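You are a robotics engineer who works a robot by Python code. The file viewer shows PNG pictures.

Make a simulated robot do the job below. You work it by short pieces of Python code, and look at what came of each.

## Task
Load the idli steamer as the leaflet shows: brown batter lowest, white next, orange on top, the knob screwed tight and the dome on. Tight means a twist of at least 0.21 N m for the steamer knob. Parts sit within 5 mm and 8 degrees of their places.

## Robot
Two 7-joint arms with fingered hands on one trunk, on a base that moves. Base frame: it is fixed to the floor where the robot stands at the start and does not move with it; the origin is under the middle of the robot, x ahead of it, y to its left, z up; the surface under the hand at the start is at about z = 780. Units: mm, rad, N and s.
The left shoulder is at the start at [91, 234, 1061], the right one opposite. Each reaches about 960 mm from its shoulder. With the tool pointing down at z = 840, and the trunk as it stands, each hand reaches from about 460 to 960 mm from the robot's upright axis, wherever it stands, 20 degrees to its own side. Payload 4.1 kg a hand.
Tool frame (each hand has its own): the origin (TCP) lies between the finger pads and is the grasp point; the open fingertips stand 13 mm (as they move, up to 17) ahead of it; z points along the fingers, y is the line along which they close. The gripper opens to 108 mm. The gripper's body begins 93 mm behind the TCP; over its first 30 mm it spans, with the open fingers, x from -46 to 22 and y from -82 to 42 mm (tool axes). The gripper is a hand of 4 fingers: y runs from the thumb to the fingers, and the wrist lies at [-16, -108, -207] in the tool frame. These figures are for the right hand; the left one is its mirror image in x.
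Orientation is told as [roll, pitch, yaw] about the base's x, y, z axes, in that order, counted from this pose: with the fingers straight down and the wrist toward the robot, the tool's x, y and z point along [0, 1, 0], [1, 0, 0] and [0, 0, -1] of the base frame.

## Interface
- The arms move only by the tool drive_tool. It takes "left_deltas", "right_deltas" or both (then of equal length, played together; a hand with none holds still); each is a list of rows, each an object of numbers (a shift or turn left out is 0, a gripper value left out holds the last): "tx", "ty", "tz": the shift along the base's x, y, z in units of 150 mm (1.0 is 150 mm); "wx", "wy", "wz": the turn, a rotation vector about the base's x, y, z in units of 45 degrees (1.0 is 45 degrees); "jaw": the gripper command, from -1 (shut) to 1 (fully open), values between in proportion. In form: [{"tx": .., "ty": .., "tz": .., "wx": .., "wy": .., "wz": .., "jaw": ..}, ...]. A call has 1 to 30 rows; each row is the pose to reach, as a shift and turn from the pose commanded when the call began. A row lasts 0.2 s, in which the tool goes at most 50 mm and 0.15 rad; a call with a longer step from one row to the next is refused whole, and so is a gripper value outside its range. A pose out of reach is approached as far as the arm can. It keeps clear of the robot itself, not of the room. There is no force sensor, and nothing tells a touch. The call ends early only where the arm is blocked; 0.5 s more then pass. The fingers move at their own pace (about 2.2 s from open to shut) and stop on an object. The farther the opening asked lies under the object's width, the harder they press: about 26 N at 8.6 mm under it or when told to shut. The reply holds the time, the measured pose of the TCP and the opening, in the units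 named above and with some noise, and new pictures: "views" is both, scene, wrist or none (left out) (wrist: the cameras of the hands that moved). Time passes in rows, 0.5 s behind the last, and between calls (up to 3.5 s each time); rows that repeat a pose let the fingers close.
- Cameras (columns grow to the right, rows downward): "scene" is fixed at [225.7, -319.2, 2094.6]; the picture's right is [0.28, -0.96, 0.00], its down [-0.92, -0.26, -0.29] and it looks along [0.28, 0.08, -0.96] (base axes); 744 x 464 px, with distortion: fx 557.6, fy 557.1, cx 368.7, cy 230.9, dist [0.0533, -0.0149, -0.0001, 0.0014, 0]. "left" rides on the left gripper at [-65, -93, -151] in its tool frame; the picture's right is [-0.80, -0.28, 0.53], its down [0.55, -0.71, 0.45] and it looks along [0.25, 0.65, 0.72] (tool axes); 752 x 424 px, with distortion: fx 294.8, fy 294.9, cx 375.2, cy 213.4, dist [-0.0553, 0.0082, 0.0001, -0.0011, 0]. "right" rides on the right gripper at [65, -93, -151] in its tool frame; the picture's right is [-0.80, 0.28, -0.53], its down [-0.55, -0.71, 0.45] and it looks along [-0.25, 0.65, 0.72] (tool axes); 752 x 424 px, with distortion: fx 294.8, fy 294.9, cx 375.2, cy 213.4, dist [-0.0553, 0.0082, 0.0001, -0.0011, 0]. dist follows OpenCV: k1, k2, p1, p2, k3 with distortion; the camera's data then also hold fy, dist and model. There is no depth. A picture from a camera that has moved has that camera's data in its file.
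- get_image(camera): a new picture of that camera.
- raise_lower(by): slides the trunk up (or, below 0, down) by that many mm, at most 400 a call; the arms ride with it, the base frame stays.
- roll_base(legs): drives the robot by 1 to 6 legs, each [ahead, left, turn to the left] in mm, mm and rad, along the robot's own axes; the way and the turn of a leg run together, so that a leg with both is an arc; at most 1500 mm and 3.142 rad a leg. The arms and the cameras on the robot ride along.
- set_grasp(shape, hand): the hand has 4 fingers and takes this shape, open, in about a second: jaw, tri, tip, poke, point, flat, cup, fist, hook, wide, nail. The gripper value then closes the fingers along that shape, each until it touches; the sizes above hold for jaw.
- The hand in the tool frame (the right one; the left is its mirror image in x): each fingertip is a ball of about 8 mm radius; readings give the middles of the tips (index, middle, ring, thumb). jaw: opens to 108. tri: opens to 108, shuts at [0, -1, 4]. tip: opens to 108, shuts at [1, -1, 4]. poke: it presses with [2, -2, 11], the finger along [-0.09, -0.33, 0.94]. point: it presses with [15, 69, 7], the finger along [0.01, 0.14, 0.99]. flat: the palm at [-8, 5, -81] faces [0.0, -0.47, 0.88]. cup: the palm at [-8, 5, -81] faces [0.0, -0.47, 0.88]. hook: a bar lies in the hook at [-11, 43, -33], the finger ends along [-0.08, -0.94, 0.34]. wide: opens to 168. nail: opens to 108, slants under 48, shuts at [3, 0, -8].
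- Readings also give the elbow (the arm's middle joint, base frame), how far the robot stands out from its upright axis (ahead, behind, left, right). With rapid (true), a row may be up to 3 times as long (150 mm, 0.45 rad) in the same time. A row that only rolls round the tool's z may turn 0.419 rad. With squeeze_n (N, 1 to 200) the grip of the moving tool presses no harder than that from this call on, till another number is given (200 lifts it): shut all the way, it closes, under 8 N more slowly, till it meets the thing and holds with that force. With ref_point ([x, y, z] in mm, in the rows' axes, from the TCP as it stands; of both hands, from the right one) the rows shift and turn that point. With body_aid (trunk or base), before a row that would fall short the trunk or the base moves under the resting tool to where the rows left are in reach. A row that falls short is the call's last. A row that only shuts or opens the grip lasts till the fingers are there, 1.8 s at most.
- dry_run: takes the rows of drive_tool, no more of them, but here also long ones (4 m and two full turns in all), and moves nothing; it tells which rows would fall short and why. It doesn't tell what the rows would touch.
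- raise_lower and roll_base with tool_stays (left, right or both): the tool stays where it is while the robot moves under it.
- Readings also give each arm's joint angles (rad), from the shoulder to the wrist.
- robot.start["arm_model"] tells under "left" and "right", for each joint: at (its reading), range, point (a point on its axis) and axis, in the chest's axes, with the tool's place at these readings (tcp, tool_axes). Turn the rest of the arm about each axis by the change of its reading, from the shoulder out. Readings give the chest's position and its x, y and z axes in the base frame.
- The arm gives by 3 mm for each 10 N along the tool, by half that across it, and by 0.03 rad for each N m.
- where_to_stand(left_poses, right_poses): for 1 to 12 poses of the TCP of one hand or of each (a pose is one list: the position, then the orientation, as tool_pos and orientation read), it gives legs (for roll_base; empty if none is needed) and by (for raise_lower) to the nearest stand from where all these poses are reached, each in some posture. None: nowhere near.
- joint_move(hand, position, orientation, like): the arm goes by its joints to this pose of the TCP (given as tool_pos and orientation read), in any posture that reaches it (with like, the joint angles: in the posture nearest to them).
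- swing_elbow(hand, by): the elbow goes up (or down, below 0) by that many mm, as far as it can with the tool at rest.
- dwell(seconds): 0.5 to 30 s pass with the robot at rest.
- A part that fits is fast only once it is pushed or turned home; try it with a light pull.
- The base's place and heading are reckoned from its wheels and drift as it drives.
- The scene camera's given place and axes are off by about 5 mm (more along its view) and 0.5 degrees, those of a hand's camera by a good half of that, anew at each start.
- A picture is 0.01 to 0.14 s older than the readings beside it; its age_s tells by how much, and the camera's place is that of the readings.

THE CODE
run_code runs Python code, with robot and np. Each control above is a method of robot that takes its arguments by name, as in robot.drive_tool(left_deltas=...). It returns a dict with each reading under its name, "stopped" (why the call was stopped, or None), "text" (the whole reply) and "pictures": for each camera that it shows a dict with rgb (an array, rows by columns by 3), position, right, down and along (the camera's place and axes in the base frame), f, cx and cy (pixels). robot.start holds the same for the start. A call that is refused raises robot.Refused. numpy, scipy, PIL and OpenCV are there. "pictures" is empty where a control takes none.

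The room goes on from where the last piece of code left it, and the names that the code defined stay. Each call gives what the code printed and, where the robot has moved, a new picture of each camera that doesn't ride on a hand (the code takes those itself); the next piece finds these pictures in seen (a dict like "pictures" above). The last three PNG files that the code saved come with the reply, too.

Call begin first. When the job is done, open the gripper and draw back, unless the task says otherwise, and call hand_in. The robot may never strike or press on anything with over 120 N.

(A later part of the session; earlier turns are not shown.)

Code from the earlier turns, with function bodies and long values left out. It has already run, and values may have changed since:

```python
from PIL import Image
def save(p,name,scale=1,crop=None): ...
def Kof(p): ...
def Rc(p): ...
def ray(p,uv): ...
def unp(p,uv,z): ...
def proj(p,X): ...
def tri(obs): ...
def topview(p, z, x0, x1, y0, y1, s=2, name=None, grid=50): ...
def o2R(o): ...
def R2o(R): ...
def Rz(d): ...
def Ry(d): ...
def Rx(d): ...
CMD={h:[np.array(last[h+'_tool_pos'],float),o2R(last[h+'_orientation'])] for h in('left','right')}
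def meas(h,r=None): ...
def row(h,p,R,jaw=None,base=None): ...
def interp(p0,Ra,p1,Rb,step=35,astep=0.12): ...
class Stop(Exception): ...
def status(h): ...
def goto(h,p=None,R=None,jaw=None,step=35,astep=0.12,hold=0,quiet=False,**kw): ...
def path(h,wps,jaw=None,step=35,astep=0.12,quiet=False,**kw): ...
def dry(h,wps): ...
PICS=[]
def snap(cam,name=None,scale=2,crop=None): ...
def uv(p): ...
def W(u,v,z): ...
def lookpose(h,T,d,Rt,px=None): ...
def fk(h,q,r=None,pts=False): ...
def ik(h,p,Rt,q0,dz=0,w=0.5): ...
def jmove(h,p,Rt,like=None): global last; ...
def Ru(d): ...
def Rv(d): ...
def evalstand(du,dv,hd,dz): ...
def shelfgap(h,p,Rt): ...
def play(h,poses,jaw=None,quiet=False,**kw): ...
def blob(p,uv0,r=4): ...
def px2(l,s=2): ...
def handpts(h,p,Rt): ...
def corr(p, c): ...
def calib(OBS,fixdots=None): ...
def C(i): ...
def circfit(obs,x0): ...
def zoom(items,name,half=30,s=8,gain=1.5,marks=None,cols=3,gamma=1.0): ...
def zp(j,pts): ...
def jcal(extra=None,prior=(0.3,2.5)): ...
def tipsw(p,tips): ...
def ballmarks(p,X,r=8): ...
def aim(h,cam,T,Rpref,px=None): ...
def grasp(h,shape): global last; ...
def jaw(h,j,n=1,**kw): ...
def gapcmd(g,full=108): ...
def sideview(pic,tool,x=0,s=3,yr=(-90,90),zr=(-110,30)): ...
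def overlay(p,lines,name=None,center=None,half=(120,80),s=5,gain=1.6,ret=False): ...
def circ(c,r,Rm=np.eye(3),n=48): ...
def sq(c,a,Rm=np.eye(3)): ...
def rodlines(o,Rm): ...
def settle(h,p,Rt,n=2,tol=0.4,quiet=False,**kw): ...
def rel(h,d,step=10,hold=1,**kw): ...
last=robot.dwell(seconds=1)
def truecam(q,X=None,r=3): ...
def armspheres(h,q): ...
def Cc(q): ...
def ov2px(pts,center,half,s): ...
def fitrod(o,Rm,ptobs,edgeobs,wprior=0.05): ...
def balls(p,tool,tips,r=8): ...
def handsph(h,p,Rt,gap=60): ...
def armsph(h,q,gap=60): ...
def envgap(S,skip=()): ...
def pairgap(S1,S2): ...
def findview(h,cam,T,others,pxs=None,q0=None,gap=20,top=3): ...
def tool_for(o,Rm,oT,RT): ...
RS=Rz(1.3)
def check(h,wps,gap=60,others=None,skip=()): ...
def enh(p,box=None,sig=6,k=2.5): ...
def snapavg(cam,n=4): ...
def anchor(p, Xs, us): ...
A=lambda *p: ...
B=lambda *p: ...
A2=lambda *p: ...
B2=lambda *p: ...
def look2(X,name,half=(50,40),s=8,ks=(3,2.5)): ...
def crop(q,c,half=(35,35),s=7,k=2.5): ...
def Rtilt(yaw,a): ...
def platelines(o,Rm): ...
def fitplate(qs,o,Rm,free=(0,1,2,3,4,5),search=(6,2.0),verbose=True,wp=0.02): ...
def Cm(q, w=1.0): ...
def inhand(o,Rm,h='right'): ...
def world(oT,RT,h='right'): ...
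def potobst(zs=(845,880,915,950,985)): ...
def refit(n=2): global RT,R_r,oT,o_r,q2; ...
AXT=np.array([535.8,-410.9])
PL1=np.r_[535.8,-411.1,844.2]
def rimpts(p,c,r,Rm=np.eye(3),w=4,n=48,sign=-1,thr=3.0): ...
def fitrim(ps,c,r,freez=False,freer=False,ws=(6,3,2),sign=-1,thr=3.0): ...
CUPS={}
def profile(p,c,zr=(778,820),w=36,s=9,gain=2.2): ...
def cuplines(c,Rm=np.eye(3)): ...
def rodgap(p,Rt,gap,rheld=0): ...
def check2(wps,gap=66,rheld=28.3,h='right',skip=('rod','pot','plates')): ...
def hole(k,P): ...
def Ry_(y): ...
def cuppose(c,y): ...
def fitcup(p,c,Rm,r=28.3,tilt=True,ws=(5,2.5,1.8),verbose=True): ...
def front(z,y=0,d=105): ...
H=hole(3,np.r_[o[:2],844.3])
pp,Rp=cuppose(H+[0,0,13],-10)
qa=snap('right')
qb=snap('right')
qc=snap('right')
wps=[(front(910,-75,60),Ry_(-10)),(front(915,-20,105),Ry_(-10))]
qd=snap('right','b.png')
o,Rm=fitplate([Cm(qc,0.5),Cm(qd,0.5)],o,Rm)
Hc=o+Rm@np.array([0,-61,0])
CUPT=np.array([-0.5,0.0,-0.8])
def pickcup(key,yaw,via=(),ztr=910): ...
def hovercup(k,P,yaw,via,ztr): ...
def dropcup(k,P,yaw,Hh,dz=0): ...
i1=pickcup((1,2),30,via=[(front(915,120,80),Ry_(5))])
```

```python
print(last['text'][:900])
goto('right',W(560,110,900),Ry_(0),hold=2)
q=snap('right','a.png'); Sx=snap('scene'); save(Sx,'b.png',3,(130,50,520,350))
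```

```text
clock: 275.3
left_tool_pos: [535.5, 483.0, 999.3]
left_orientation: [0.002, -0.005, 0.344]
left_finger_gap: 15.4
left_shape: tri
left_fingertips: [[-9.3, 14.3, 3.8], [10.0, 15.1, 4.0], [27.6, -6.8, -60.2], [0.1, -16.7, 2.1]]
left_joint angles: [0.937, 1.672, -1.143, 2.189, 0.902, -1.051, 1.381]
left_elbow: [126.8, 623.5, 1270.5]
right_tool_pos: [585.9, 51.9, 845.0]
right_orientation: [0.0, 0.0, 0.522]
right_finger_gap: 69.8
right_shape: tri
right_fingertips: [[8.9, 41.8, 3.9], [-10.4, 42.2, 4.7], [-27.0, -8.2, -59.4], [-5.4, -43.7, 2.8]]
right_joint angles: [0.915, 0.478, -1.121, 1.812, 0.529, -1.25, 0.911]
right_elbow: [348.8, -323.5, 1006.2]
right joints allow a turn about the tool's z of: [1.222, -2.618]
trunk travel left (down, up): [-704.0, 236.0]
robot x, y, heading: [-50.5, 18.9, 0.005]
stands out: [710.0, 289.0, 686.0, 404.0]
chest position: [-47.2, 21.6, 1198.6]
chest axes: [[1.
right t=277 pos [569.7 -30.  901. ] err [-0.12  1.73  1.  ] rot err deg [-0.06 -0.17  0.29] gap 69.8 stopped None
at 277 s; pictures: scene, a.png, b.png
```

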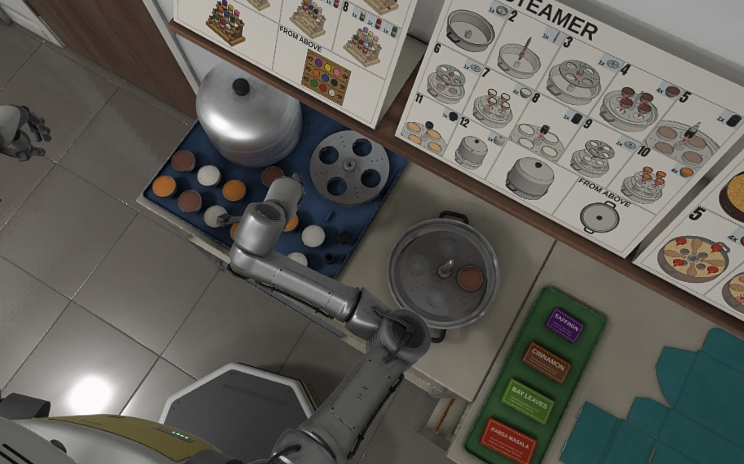

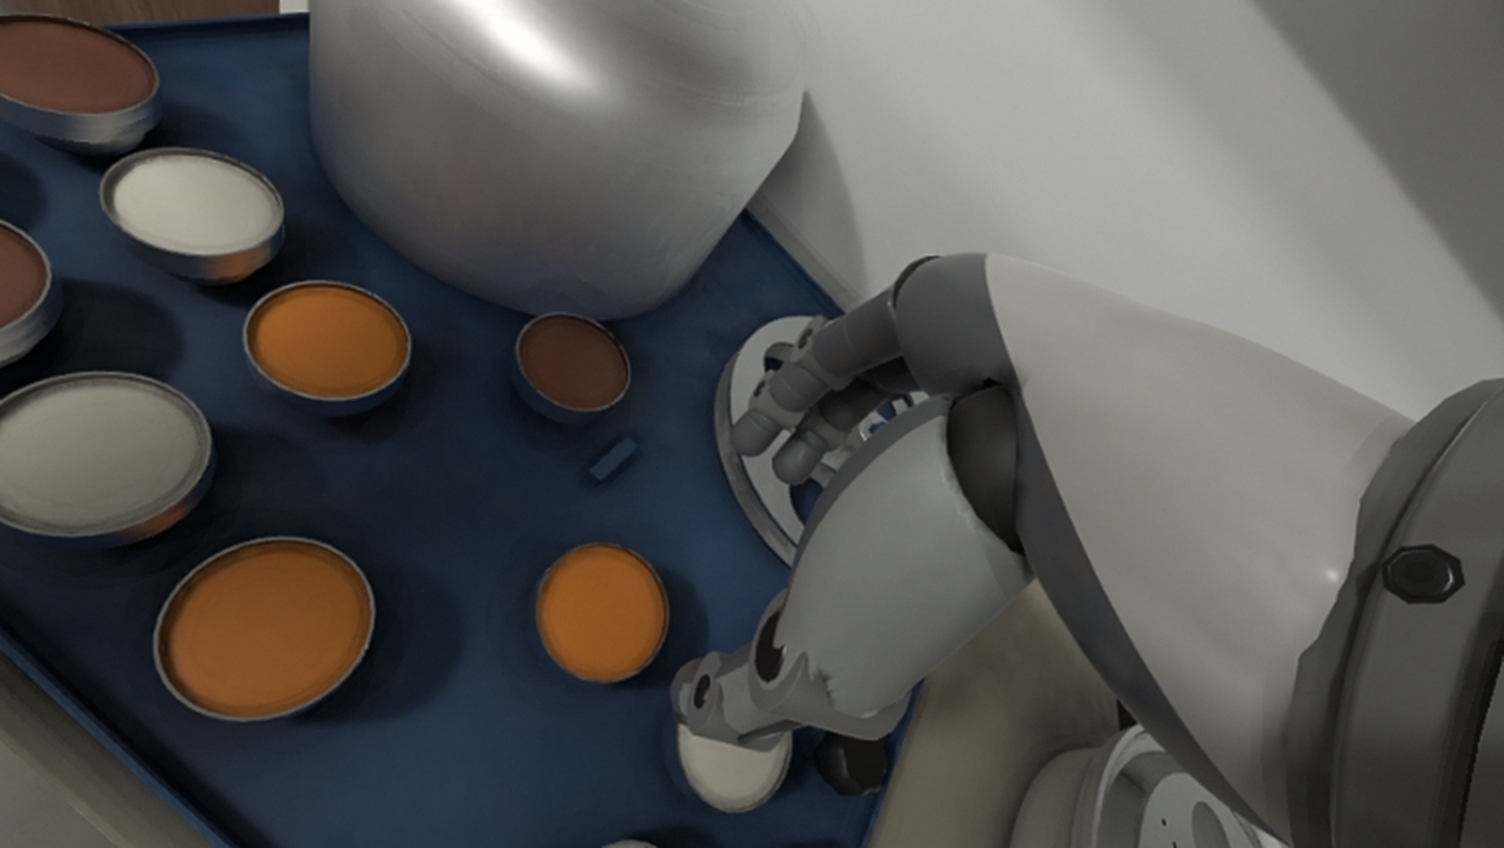

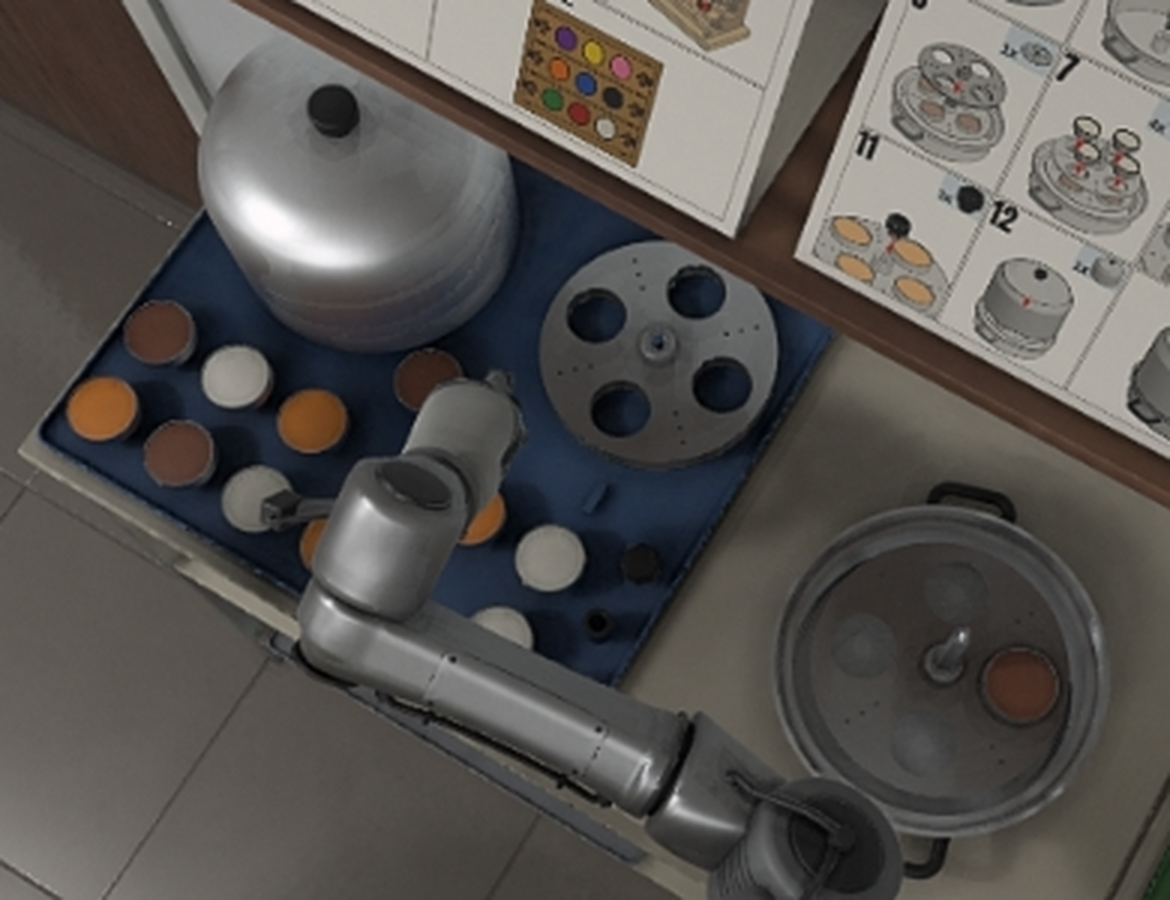

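```python
g=unp(Cm(q,0.5),px2([(572,361)])[0],811.4)
c,r,n,m=fitrim([Cm(q,0.5)],g,28.3); print(c,uv(c),n)
CUPS[(1,2)]=c
for key in [(1,3),(1,1),(0,2),(0,3),(1,4)]: print(key,fitrim([Cm(q,0.5)],CUPS[key],28.3)[0]-CUPS[key])
for yaw in (-30,-40,-50):
    pc,Rc_=cuppose(c,yaw); check2([(np.r_[pc[:2]+[-10,-10],895],Rc_),(pc+[0,0,35],Rc_),(pc,Rc_)],70,0)
```

```text
[662.51  46.2  811.4 ] [630.57 208.41 811.4 ] 48
(1, 3) [-0.24  1.13  0.  ]
(1, 1) [-0.61  0.83  0.  ]
(0, 2) [-0.71  1.42  0.  ]
(0, 3) [-0.44  1.36  0.  ]
(1, 4) [-0.31  1.27  0.  ]
rod 338 shelf 138 dome 6 arm-env 100 other 234 | every row is in reach
rod 338 shelf 134 dome 14 arm-env 99 other 218 | every row is in reach
rod 337 shelf 128 dome 1 arm-env 93 other 203 | every row is in reach
at 277 s; pictures: scene
```

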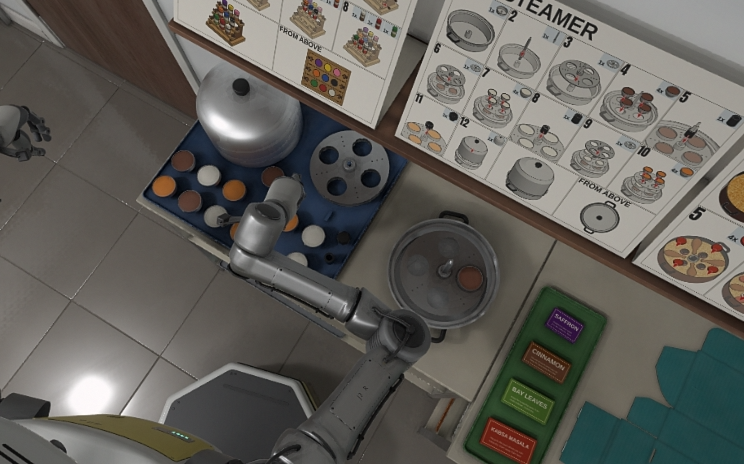

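```python
CUPS[(1,2)]=c+[0.3,-0.6,0]
i1=pickcup((1,2),-40)
i2,Hh=hovercup(1,PL1,1.3,[(W(590,120,910),Ry_(-25)),(np.r_[AXT+[0,140],910],Ry_(1.3))],910)
Image.fromarray(np.hstack([i1,i2])).save('a.png')
```

```text
rod 338 shelf 128 dome 15 arm-env 100 other 211 | every row is in reach
seen [-0.7   0.08  0.  ] 46
right jaw -1 gap 48.9 [[9.0, 31.6, 4.5], [-8.9, 31.0, 3.5], [-27.1, -7.7, -65.9], [-2.3, -32.8, 2.5]]
rod 9 shelf 131 dome 15 arm-env 118 other 217 | every row is in reach
plate [ 534.64 -408.99  848.47] [5.78 0.45 1.82] n 5 rms 0.16
[0.529, 1.349, -0.866, 2.162, 0.651, -1.014, 1.117] [153.8, -575.7, 1126.9] 47.7
hole [ 532.76 -348.33  854.61] [-1.65  1.78 10.41]
at 289 s; pictures: scene, a.png
```

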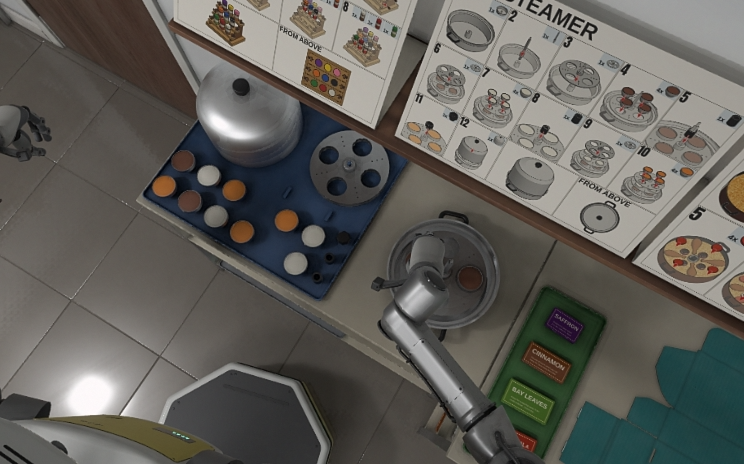

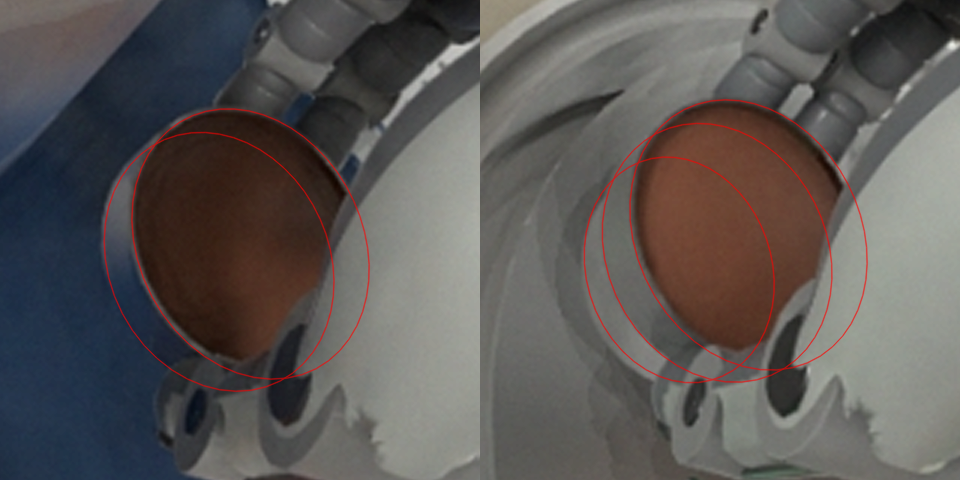

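```python
PL1=np.array([535.7,-410.9,844.3])
i3=dropcup(1,PL1,1.3,hole(1,PL1),dz=0.5)
wps=[(np.r_[AXT+[-10,130],915],Ry_(1.3))]
path('right',wps+wps,quiet=True)
Image.fromarray(i3).save('a.png'); Sx=snap('scene'); save(Sx,'b.png',6,(380,205,510,345))
```

```text
right t=292 pos [ 535.3 -349.   855.4] err [ 1.    0.42 -1.1 ] rot err deg [-0.06  0.11 -0.21] gap 47.7 stopped None
right jaw 0.24 gap 68.4 [[9.6, 41.4, 4.4], [-8.5, 42.7, 4.1], [-27.2, -7.9, -60.3], [-4.2, -42.6, 2.6]]
plate [ 534.6  -410.3   843.78] [0.48 0.68 1.38] n 6 rms 0.19
at 296 s; pictures: scene, a.png, b.png
```

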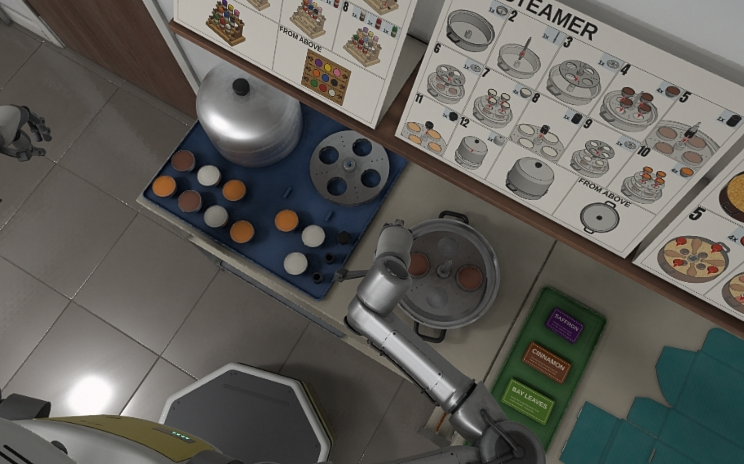

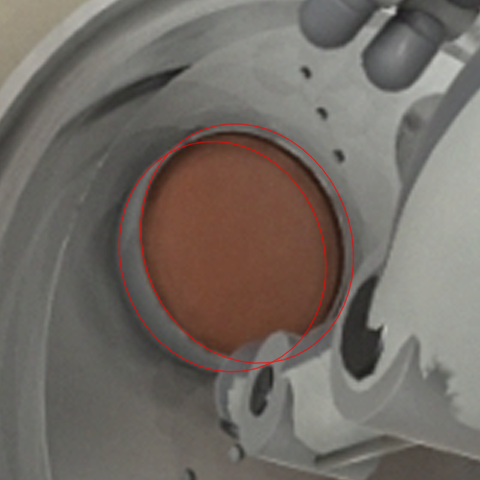

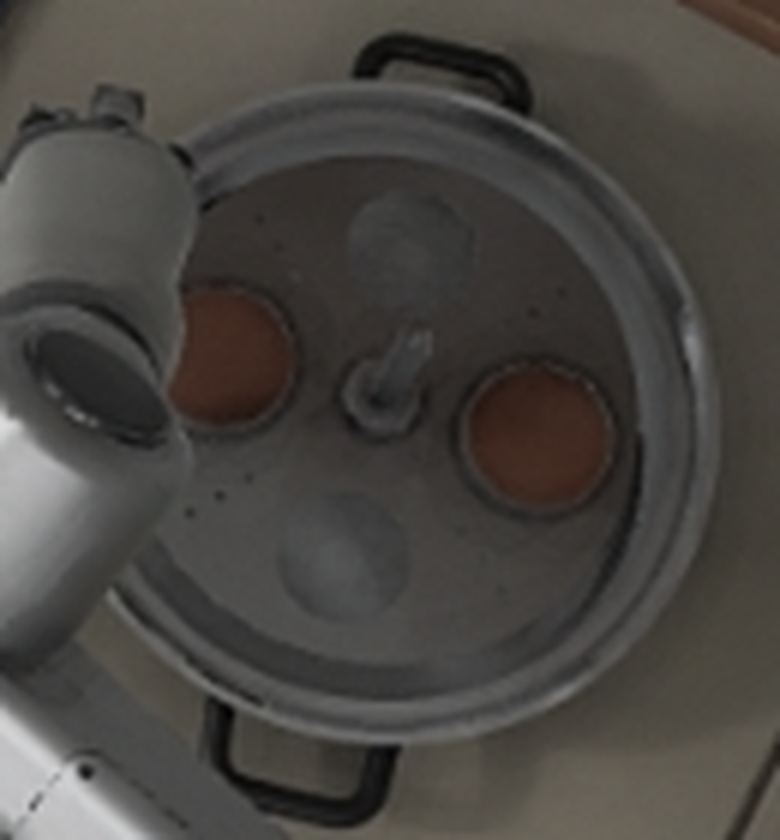

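```python
def hovercup(k,P,yaw,via,ztr):
    H=hole(k,P); pp,Rp=cuppose(H+[0,0,13],yaw); out=(H-P)/61*6
    wps=[(np.r_[CMD['right'][0][:2],ztr-20],CMD['right'][1])]+list(via)+[(np.r_[(pp+out)[:2],ztr],Rp),(pp+[0,0,24],Rp)]
    if not check2(wps+[(pp,Rp)],60): raise Stop('check')
    path('right',wps+[wps[-1]]*2,step=25,astep=0.1,quiet=True)
    q=snap('right'); o,Rm=fitplate([Cm(q,0.7)],P,RS,free=(0,1,3,4,5),wp=0.1); print(last['right_joint angles'],last['right_elbow'],last['right_finger_gap'])
    Hh=o+Rm@(61*np.array([np.cos(k*np.pi/2),np.sin(k*np.pi/2),0])); print('hole',Hh,Hh-H)
    im=overlay(Cm(q),cuplines(world(CUPT,np.eye(3))[0])[:2]+[circ(Hh,25.3,Rm)],half=(80,80),s=3,gain=1.8)
    return im,Hh
i1=pickcup((0,4),30,via=[(W(520,100,910),Ry_(20))])
i2,Hh=hovercup(2,PL1,-50,[(W(520,100,910),Ry_(10)),(front(910,90,85),Ry_(-35))],910)
Image.fromarray(np.hstack([i1,i2])).save('a.png')
```

```text
rod 101 shelf 165 dome 58 arm-env 130 other 147 | every row is in reach
seen [-1.44  0.05  0.  ] 45
right jaw -1 gap 48.2 [[8.7, 30.9, 5.0], [-10.3, 30.8, 3.8], [-27.4, -7.3, -64.3], [-2.8, -33.9, 2.5]]
rod 9 shelf 183 dome 63 arm-env 126 other 152 | every row is in reach
plate [ 536.3  -409.85  844.3 ] [0.32 0.87 1.23] n 9 rms 0.21
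[0.407, 1.285, -0.742, 2.274, 0.543, -1.669, 1.866] [141.6, -571.1, 1097.4] 47.7
hole [ 475.32 -411.15  845.22] [0.61 1.13 0.92]
at 314 s; pictures: scene, a.png
```

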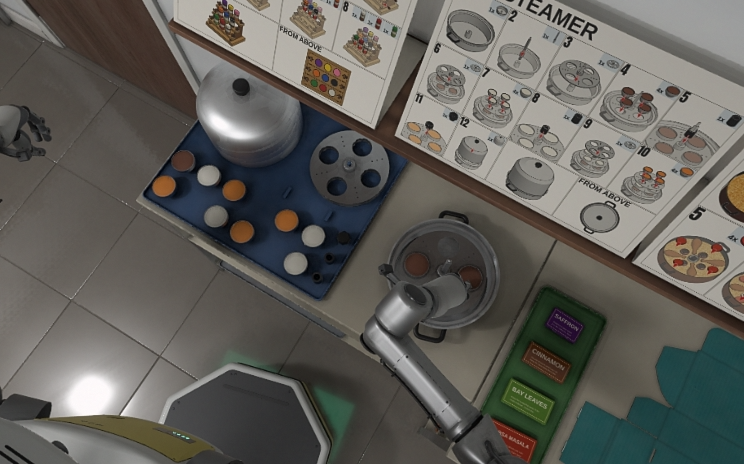

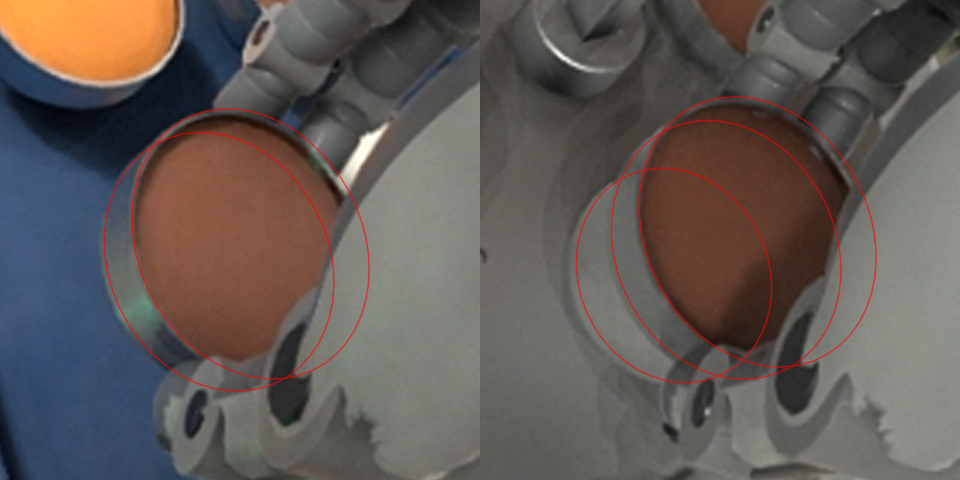

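```python
i3=dropcup(2,PL1,-50,Hh,dz=-1)
i1=pickcup((1,5),35,via=[(front(912,60,100),Ry_(-35)),(W(520,100,910),Ry_(15)),(W(510,330,905),Ry_(30))])
def orbit(a,r,z): return np.r_[AXT+r*np.array([np.cos(np.radians(a)),np.sin(np.radians(a))]),z]
via=[(W(510,330,905),Ry_(30)),(W(510,100,905),Ry_(10)),(front(905,60,110),Ry_(0)),(front(905,-65,105),Ry_(-10)),(orbit(-90,80,900),Ry_(0)),(orbit(-60,75,898),Ry_(15)),(orbit(-30,72,896),Ry_(35))]
i2,Hh=hovercup(0,PL1,55,via,895)
Image.fromarray(np.hstack([i3,i1,i2])).save('a.png')
```

```text
right t=317 pos [ 476.5 -411.8  856.9] err [ 0.98 -0.63  1.9 ] rot err deg [-0.01 -0.16 -0.13] gap 47.5 stopped None
right jaw 0.24 gap 67.9 [[9.2, 42.1, 4.4], [-9.3, 40.4, 5.3], [-27.5, -7.9, -60.0], [-4.6, -42.5, 3.3]]
plate [ 534.25 -410.36  843.79] [ 0.74 -1.25  1.11] n 11 rms 0.27
rod 13 shelf 153 dome 28 arm-env 126 other 122 | every row is in reach
seen [-0.26 -0.91  0.  ] 40
right jaw -1 gap 48.3 [[9.9, 31.1, 4.2], [-9.7, 30.9, 4.0], [-27.0, -8.1, -65.2], [-2.9, -35.1, 2.6]]
rod 17 shelf 27 dome 29 arm-env 27 other 135 | every row is in reach
plate [ 533.43 -411.02  844.3 ] [-1.88 -0.36  1.29] n 7 rms 0.38
[1.166, 1.377, -1.433, 1.564, 2.157, -0.703, -0.84] [233.1, -547.2, 1226.9] 48.4
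hole [ 594.42 -409.65  844.68] [-2.27 -0.13  0.38]
at 343 s; pictures: scene, a.png
```

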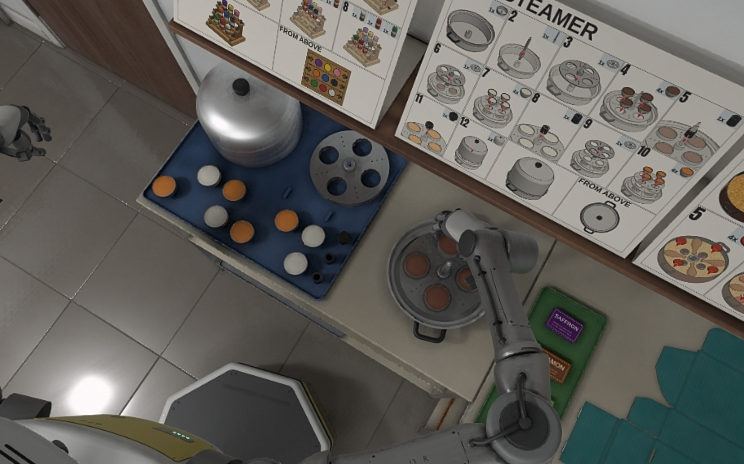

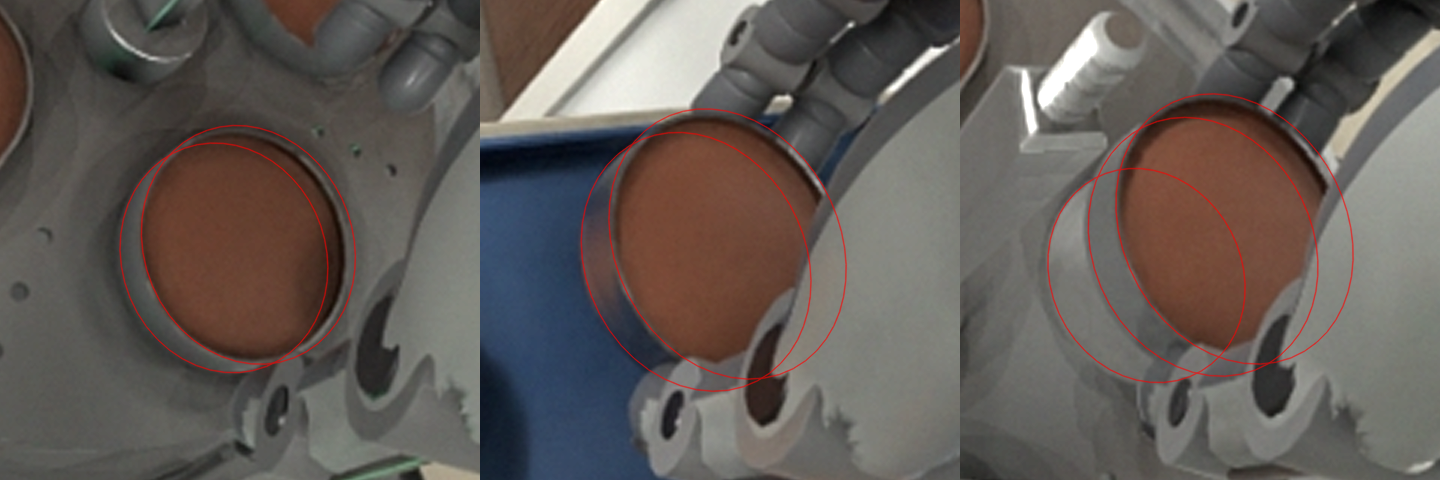

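```python
i3=dropcup(0,PL1,55,Hh,dz=0.8)
wps=[(orbit(-30,72,896),Ry_(35)),(orbit(-60,78,900),Ry_(15)),(orbit(-100,110,910),Ry_(0))]
if check2(wps,68,0): path('right',wps+[wps[-1]]*2,step=25,astep=0.1)
q=snapavg('right',2); o,Rm=fitplate([Cm(q,0.5)],PL1,RS)
def layerlines(o,Rm): return sum([cuplines(o+Rm@np.array([61*np.cos(k*np.pi/2),61*np.sin(k*np.pi/2),12.5]),Rm)[:2] for k in range(4)],[])
overlay(Cm(q,0.5),layerlines(o,Rm),'b.png',half=(170,140),s=3.5,gain=1.6); Image.fromarray(i3).save('a.png')
```

```text
right t=346 pos [ 595.1 -409.7  857.2] err [ 0.41 -0.38  0.4 ] rot err deg [-0.01 -0.21 -0.28] gap 48.1 stopped None
right jaw 0.24 gap 67.1 [[9.2, 41.1, 4.4], [-9.1, 40.9, 4.2], [-27.4, -7.6, -59.7], [-4.1, -41.7, 3.3]]
plate [ 536.08 -411.08  843.82] [-0.58  0.27  0.99] n 8 rms 0.52
rod 22 shelf 36 dome 402 arm-env 36 other 773 | every row is in reach
right t=352 pos [ 516.7 -519.   909.6] err [ 0.    0.23 -0.4 ] rot err deg [-0.23 -0.06  0.11] gap 66.5 stopped None
plate [ 535.92 -410.13  843.63] [-0.    0.45  0.89] n 12 rms 0.22
at 352 s; pictures: scene, b.png, a.png
```

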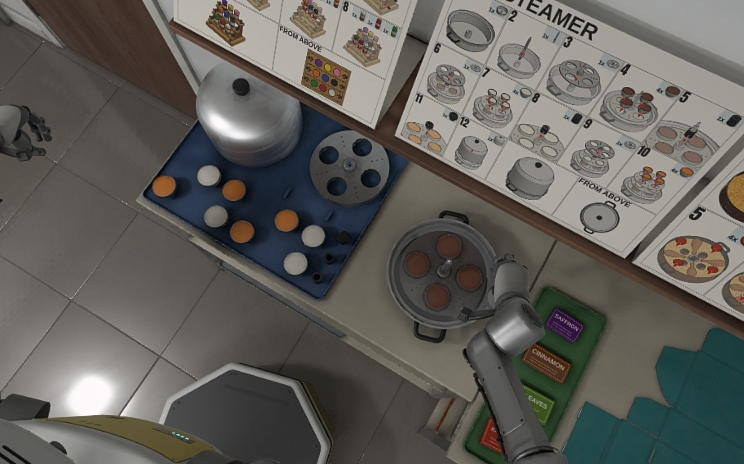

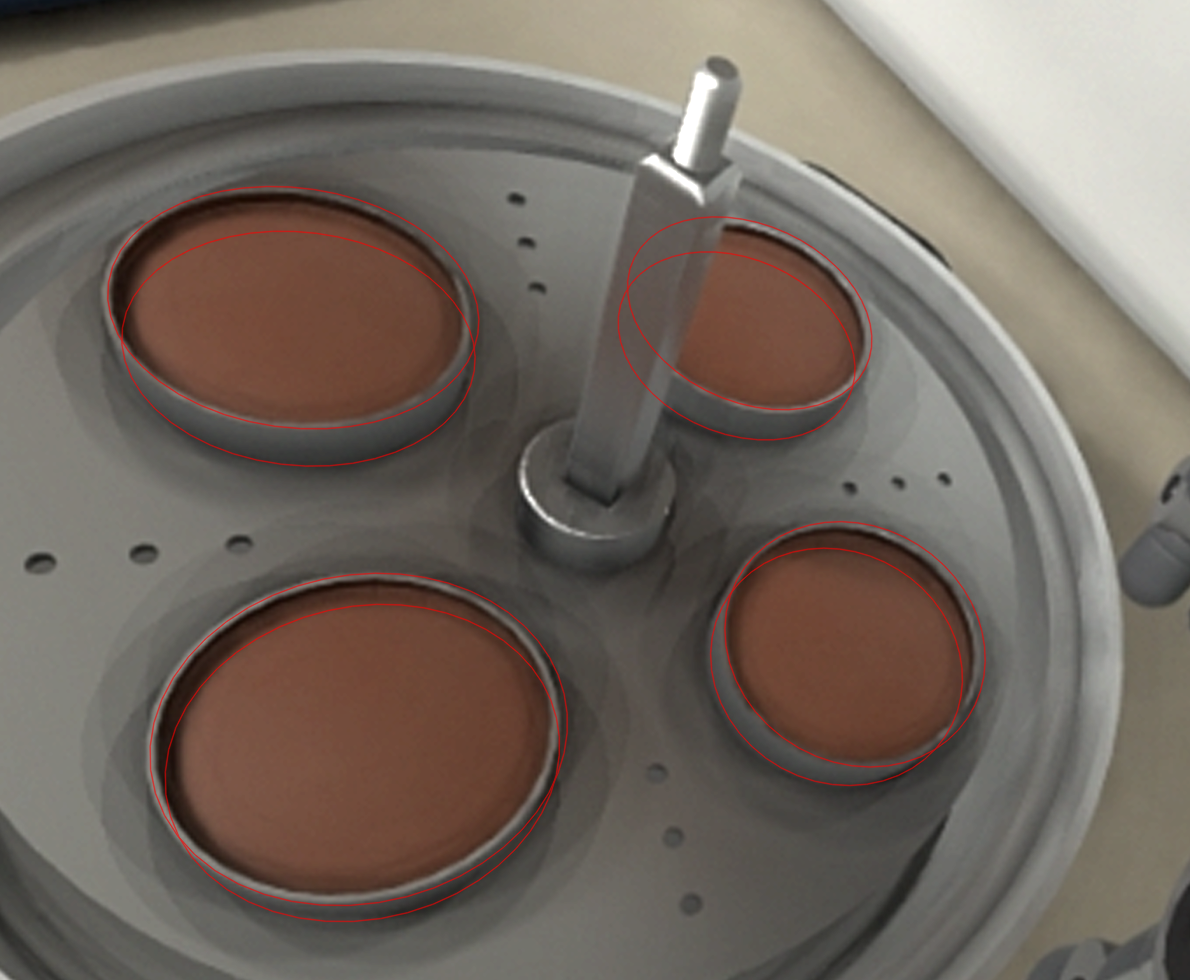

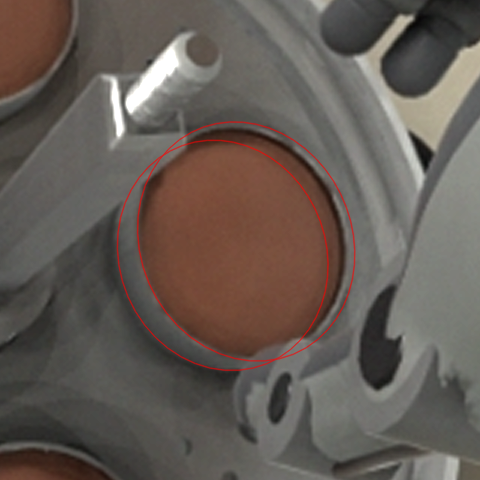

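```python
wps=[(front(915,-60,115),Ry_(-5)),(W(510,-130,900),Rtilt(-15,10))]
check2(wps,68,0); path('right',wps+[wps[-1]]*2,quiet=True); QS=[snapavg('right',3)]
wps=[(W(500,-70,860),Rtilt(-30,-5))]
check2(wps,68,0); path('right',wps+[wps[-1]]*2,quiet=True); QS.append(snapavg('right',3))
wps=[(W(560,-60,865),Rtilt(30,20))]
check2(wps,68,0); path('right',wps+[wps[-1]]*2,quiet=True); QS.append(snapavg('right',3))
SPG=[np.array([452.,-131,810]),np.array([504.8,-146,810]),np.array([563,-161,808])]
zoom([(q,proj(Cm(q),X-[0,0,8])) for X in SPG for q in QS],'a.png',40,6,3.0,gamma=0.7,marks=[proj(Cm(q),[X]) for X in SPG for q in QS])
```

```text
rod 27 shelf 131 dome 357 arm-env 182 other 546 | every row is in reach
rod 112 shelf 247 dome 285 arm-env 186 other 443 | every row is in reach
rod 88 shelf 145 dome 246 arm-env 108 other 452 | every row is in reach
at 360 s; pictures: scene, a.png
```

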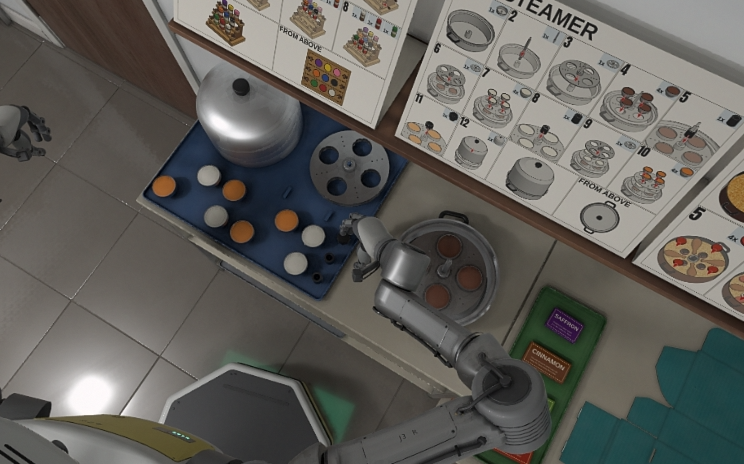

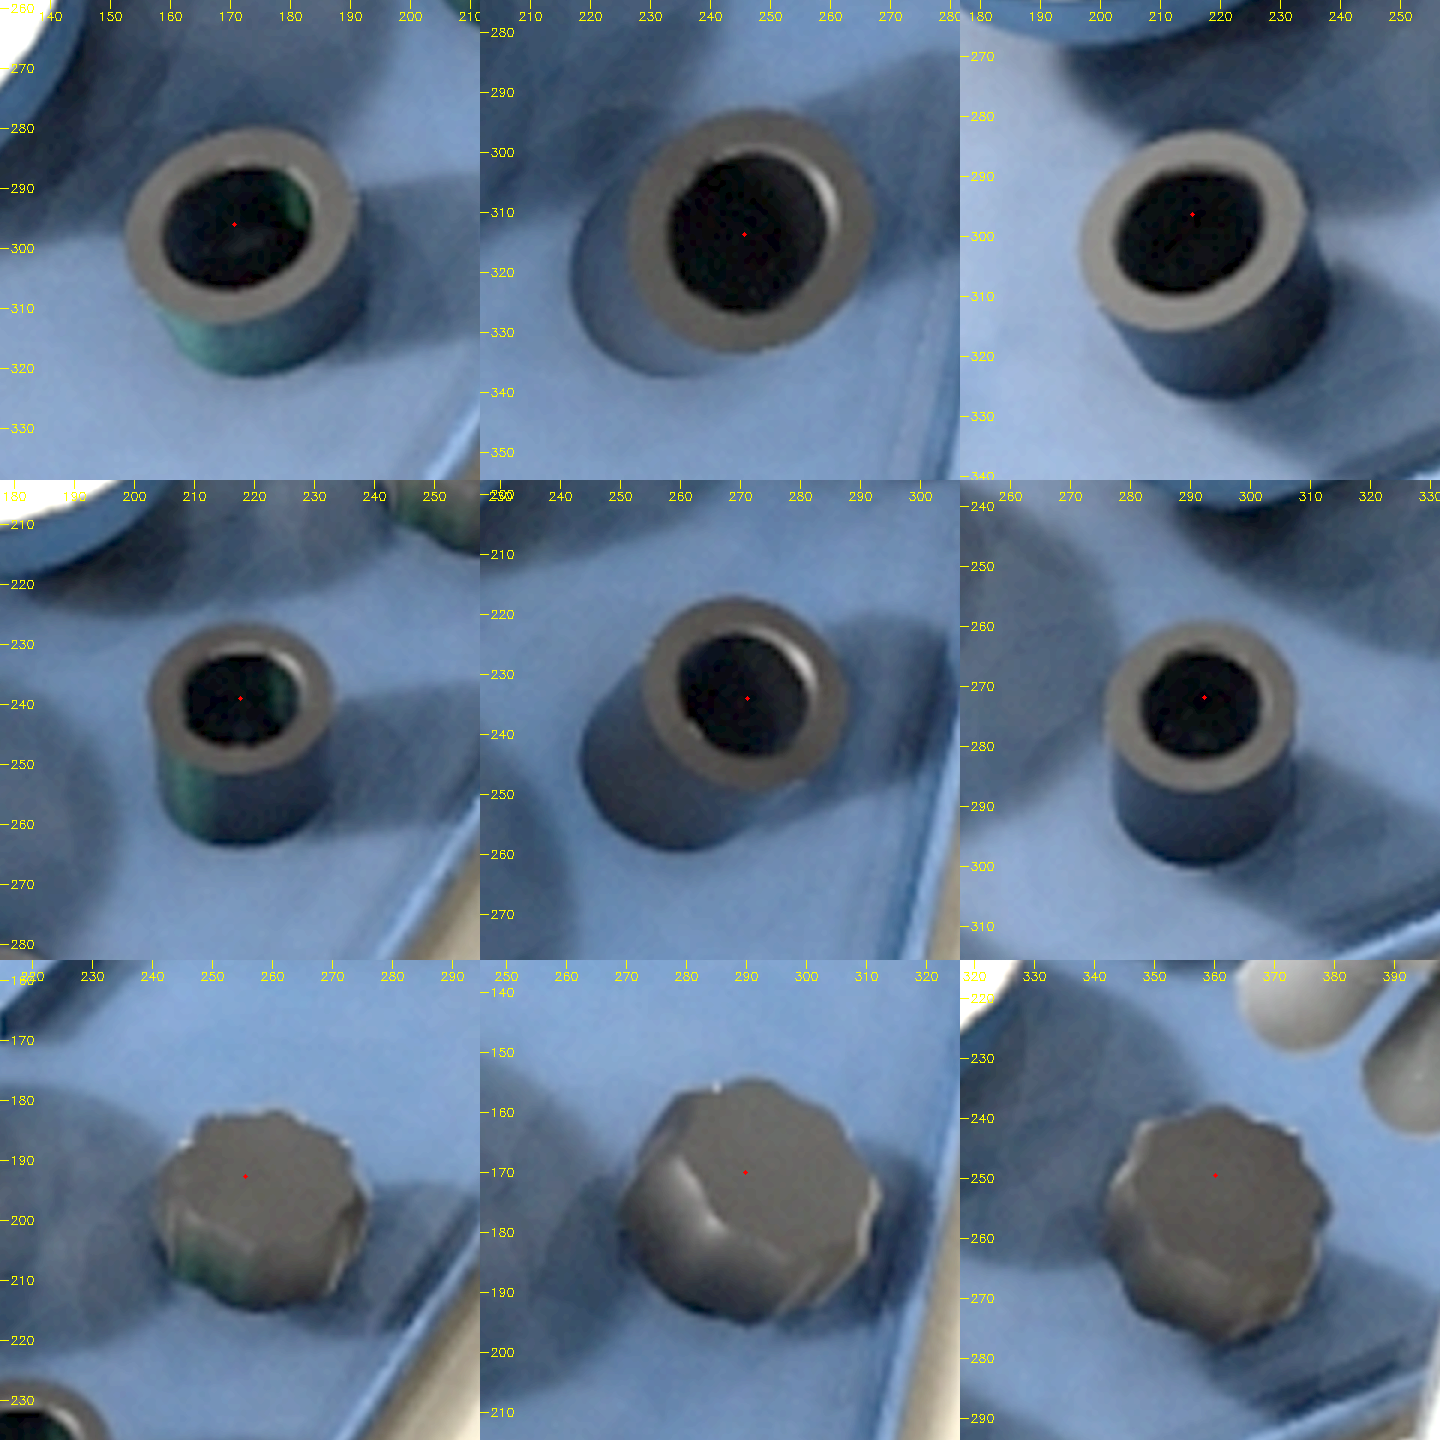

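```python
cen=[[(242,227),(751,232),(1193,231)],[(242,698),(745,693),(1202,706)],[(263,1176),(773,1172),(1228,1180)]]
TOPS=[]
for j in range(3):
    X,e=tri([(Cm(QS[i],0.5),zp(3*j+i,[cen[j][i]])[0]) for i in range(3)]); TOPS.append(X); print(X,uv(X),e)
def splines(c,Rm=np.eye(3),h=26): return [circ(c,12.5,Rm),circ(c,8,Rm),circ(c-Rm[:,2]*h,12.5,Rm)]
def knoblines(c,Rm=np.eye(3)): return [circ(c,16,Rm),circ(c-Rm[:,2]*15,16,Rm),circ(c-Rm[:,2]*24,9,Rm)]
ims=[[overlay(Cm(q,0.5),(splines if j<2 else knoblines)(TOPS[j]),half=(35,35),s=6,gain=3.5) for q in QS+[PICS[27]]] for j in range(3)]
Image.fromarray(np.vstack([np.hstack(r) for r in ims])).save('a.png')
```

```text
[ 451.68 -131.84  809.51] [470.24 -16.19 809.51] [[-0.5, 0.4], [0.4, 0.7], [1.0, -0.6]]
[ 504.86 -145.91  809.49] [525.25 -16.69 809.49] [[-0.5, 0.3], [0.3, 0.8], [1.0, -0.7]]
[ 561.97 -163.56  810.97] [584.96 -19.69 810.97] [[-0.4, -0.1], [0.2, -0.3], [0.0, 0.5]]
at 360 s; pictures: a.png
```

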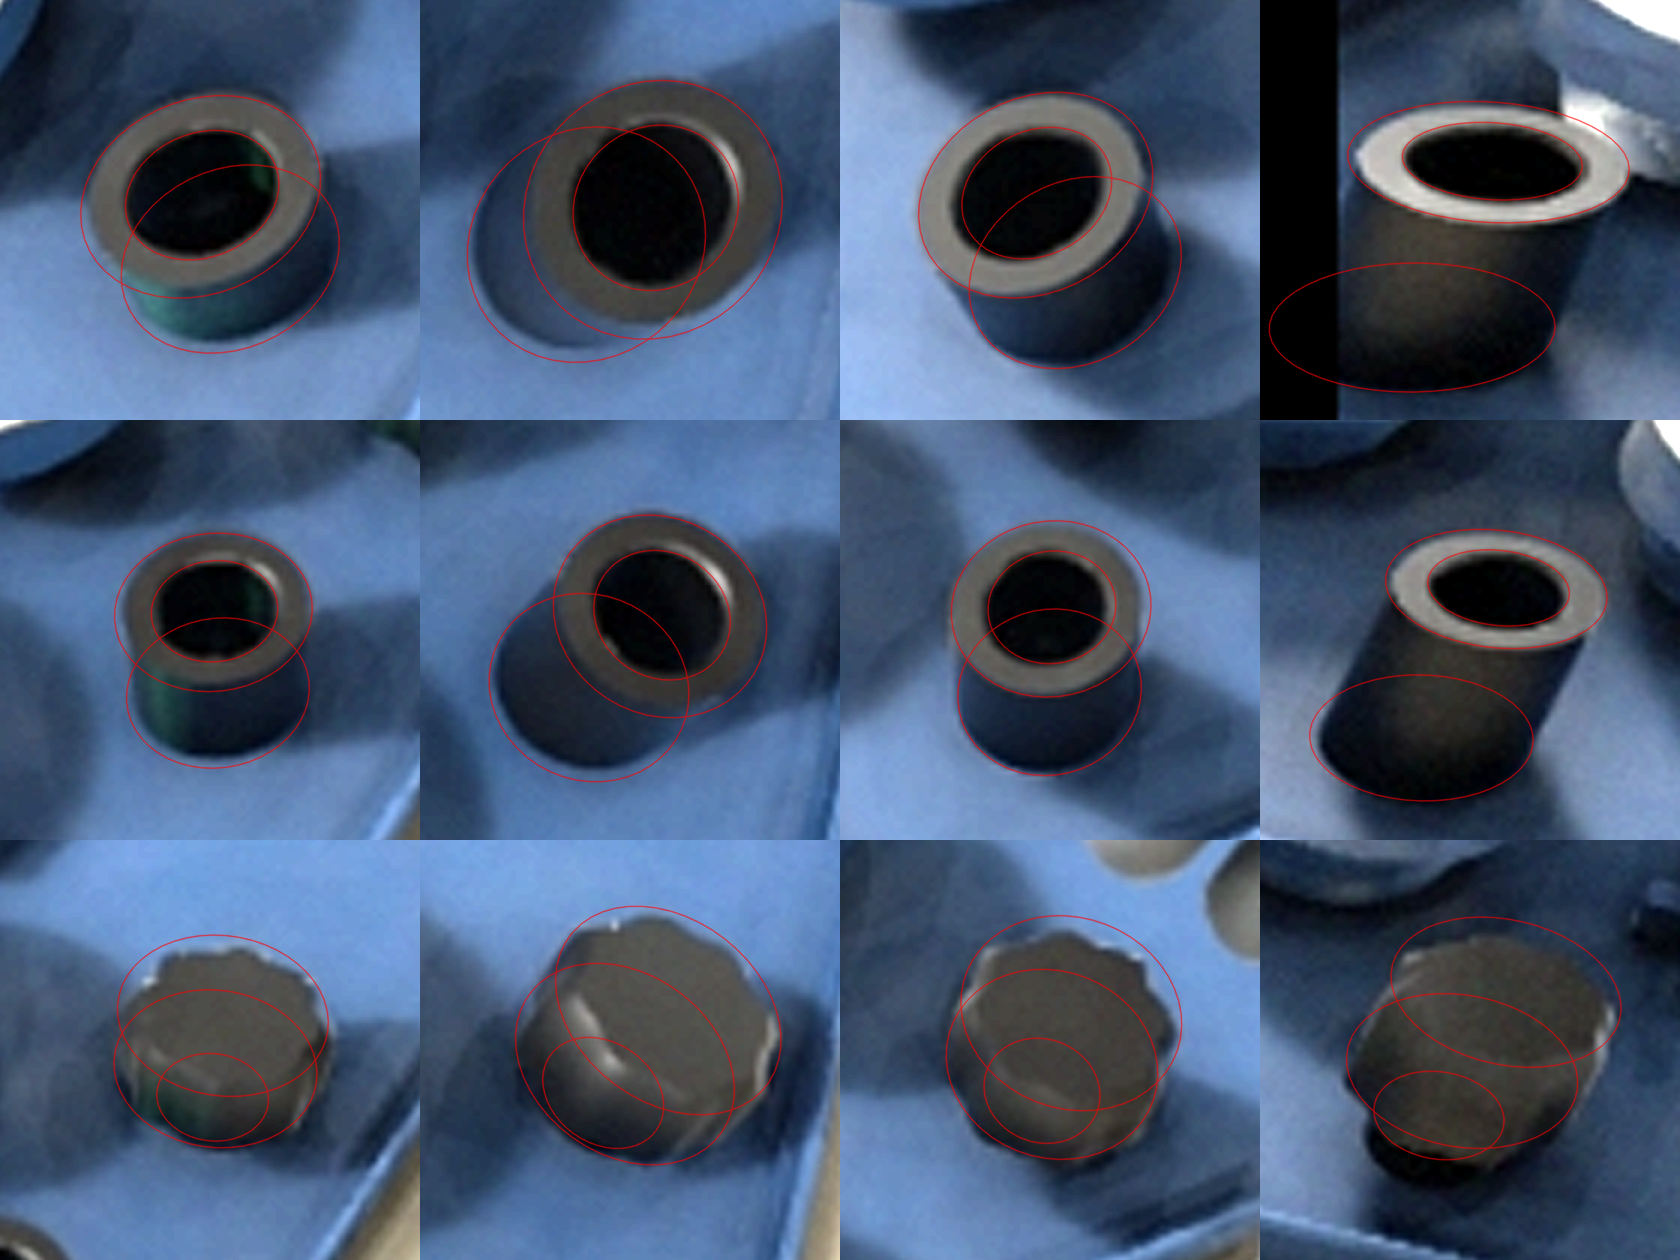

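```python
def splines(c,Rm=np.eye(3),h=25.5): return [circ(c,11.8,Rm),circ(c,7.6,Rm),circ(c-Rm[:,2]*h,11.8,Rm)]
spT=np.array([0,-0.6,4.0])
def pickspacer(top,a=18):
    Rt=Rtilt(-15,a); p=top-[0,0,9]-Rt@spT
    wps=[(np.r_[CMD['right'][0][:2],max(875,CMD['right'][0][2])],CMD['right'][1]),(p+[0,0,60],Rt),(p+[0,0,28],Rt)]
    if not check2(wps+[(p,Rt)],36,0): raise Stop('check')
    path('right',wps+[wps[-1]]*2,jaw=gapcmd(35),quiet=True)
    q=snapavg('right',2); print(last['right_finger_gap'],last['right_joint angles'])
    return p,Rt,overlay(Cm(q,0.7),splines(top),half=(45,45),s=5,gain=3)
p,Rt,im=pickspacer(TOPS[0]); Image.fromarray(im).save('a.png')
```

```text
rod 91 shelf 138 dome 261 arm-env 117 other 463 | every row is in reach
34.3 [0.831, 1.068, -1.527, 2.381, 0.124, -1.307, 2.142]
at 363 s; pictures: scene, a.png
```

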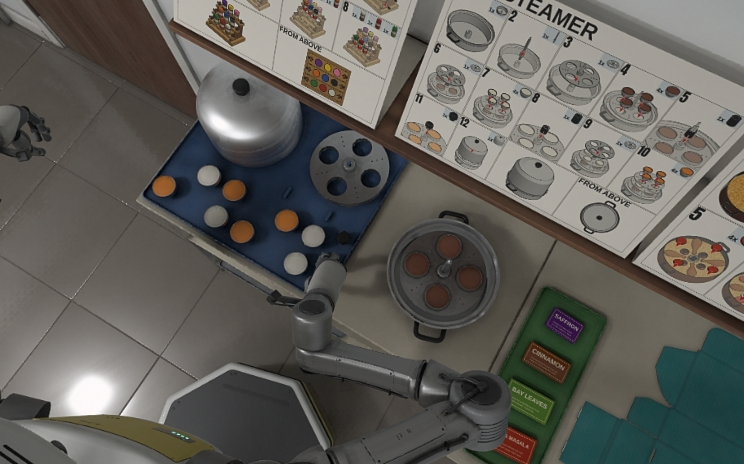

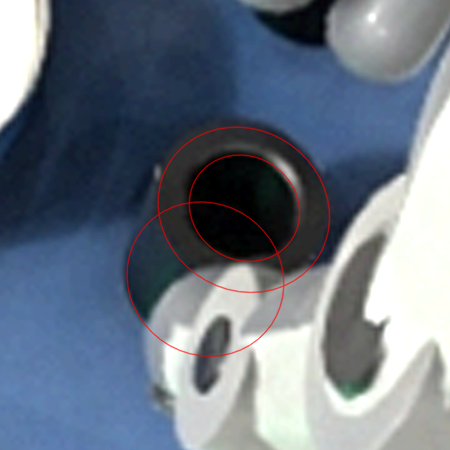

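```python
off=W(0.8,0.4,0); top=TOPS[0]+off
goto('right',p+off,Rt,step=7,hold=1)
qa=snap('right'); ia=overlay(Cm(qa),splines(top),half=(45,45),s=5,gain=3)
jaw('right',-1,3,squeeze_n=10)
qb=snap('right'); ib=overlay(Cm(qb),splines(top),half=(45,45),s=5,gain=3)
oT,RT=inhand(top,np.eye(3))
rel('right',[0,0,40],step=8,hold=1)
qc=snap('right'); ic=overlay(Cm(qc),splines(*world(oT,RT)),half=(45,45),s=5,gain=3)
Image.fromarray(np.hstack([ia,ib,ic])).save('a.png'); print(last['right_fingertips'])
```

```text
right t=365 pos [ 453.5 -134.   803.5] err [ 0.69 -1.   -0.82] rot err deg [-0.13  0.21  0.16] gap 33.9 stopped None
right jaw -1 gap 17.3 [[9.3, 15.1, 4.0], [-9.9, 15.1, 4.2], [-26.6, -6.2, -67.6], [0.4, -16.7, 2.4]]
right t=368 pos [ 452.8 -132.7  842.5] err [-0.01  0.3  -1.82] rot err deg [-0.13  0.21  0.16] gap 16.5 stopped None
[[9.3, 15.1, 4.0], [-9.9, 15.1, 4.2], [-27.1, -4.8, -71.1], [0.4, -16.7, 2.4]]
at 368 s; pictures: scene, a.png
```

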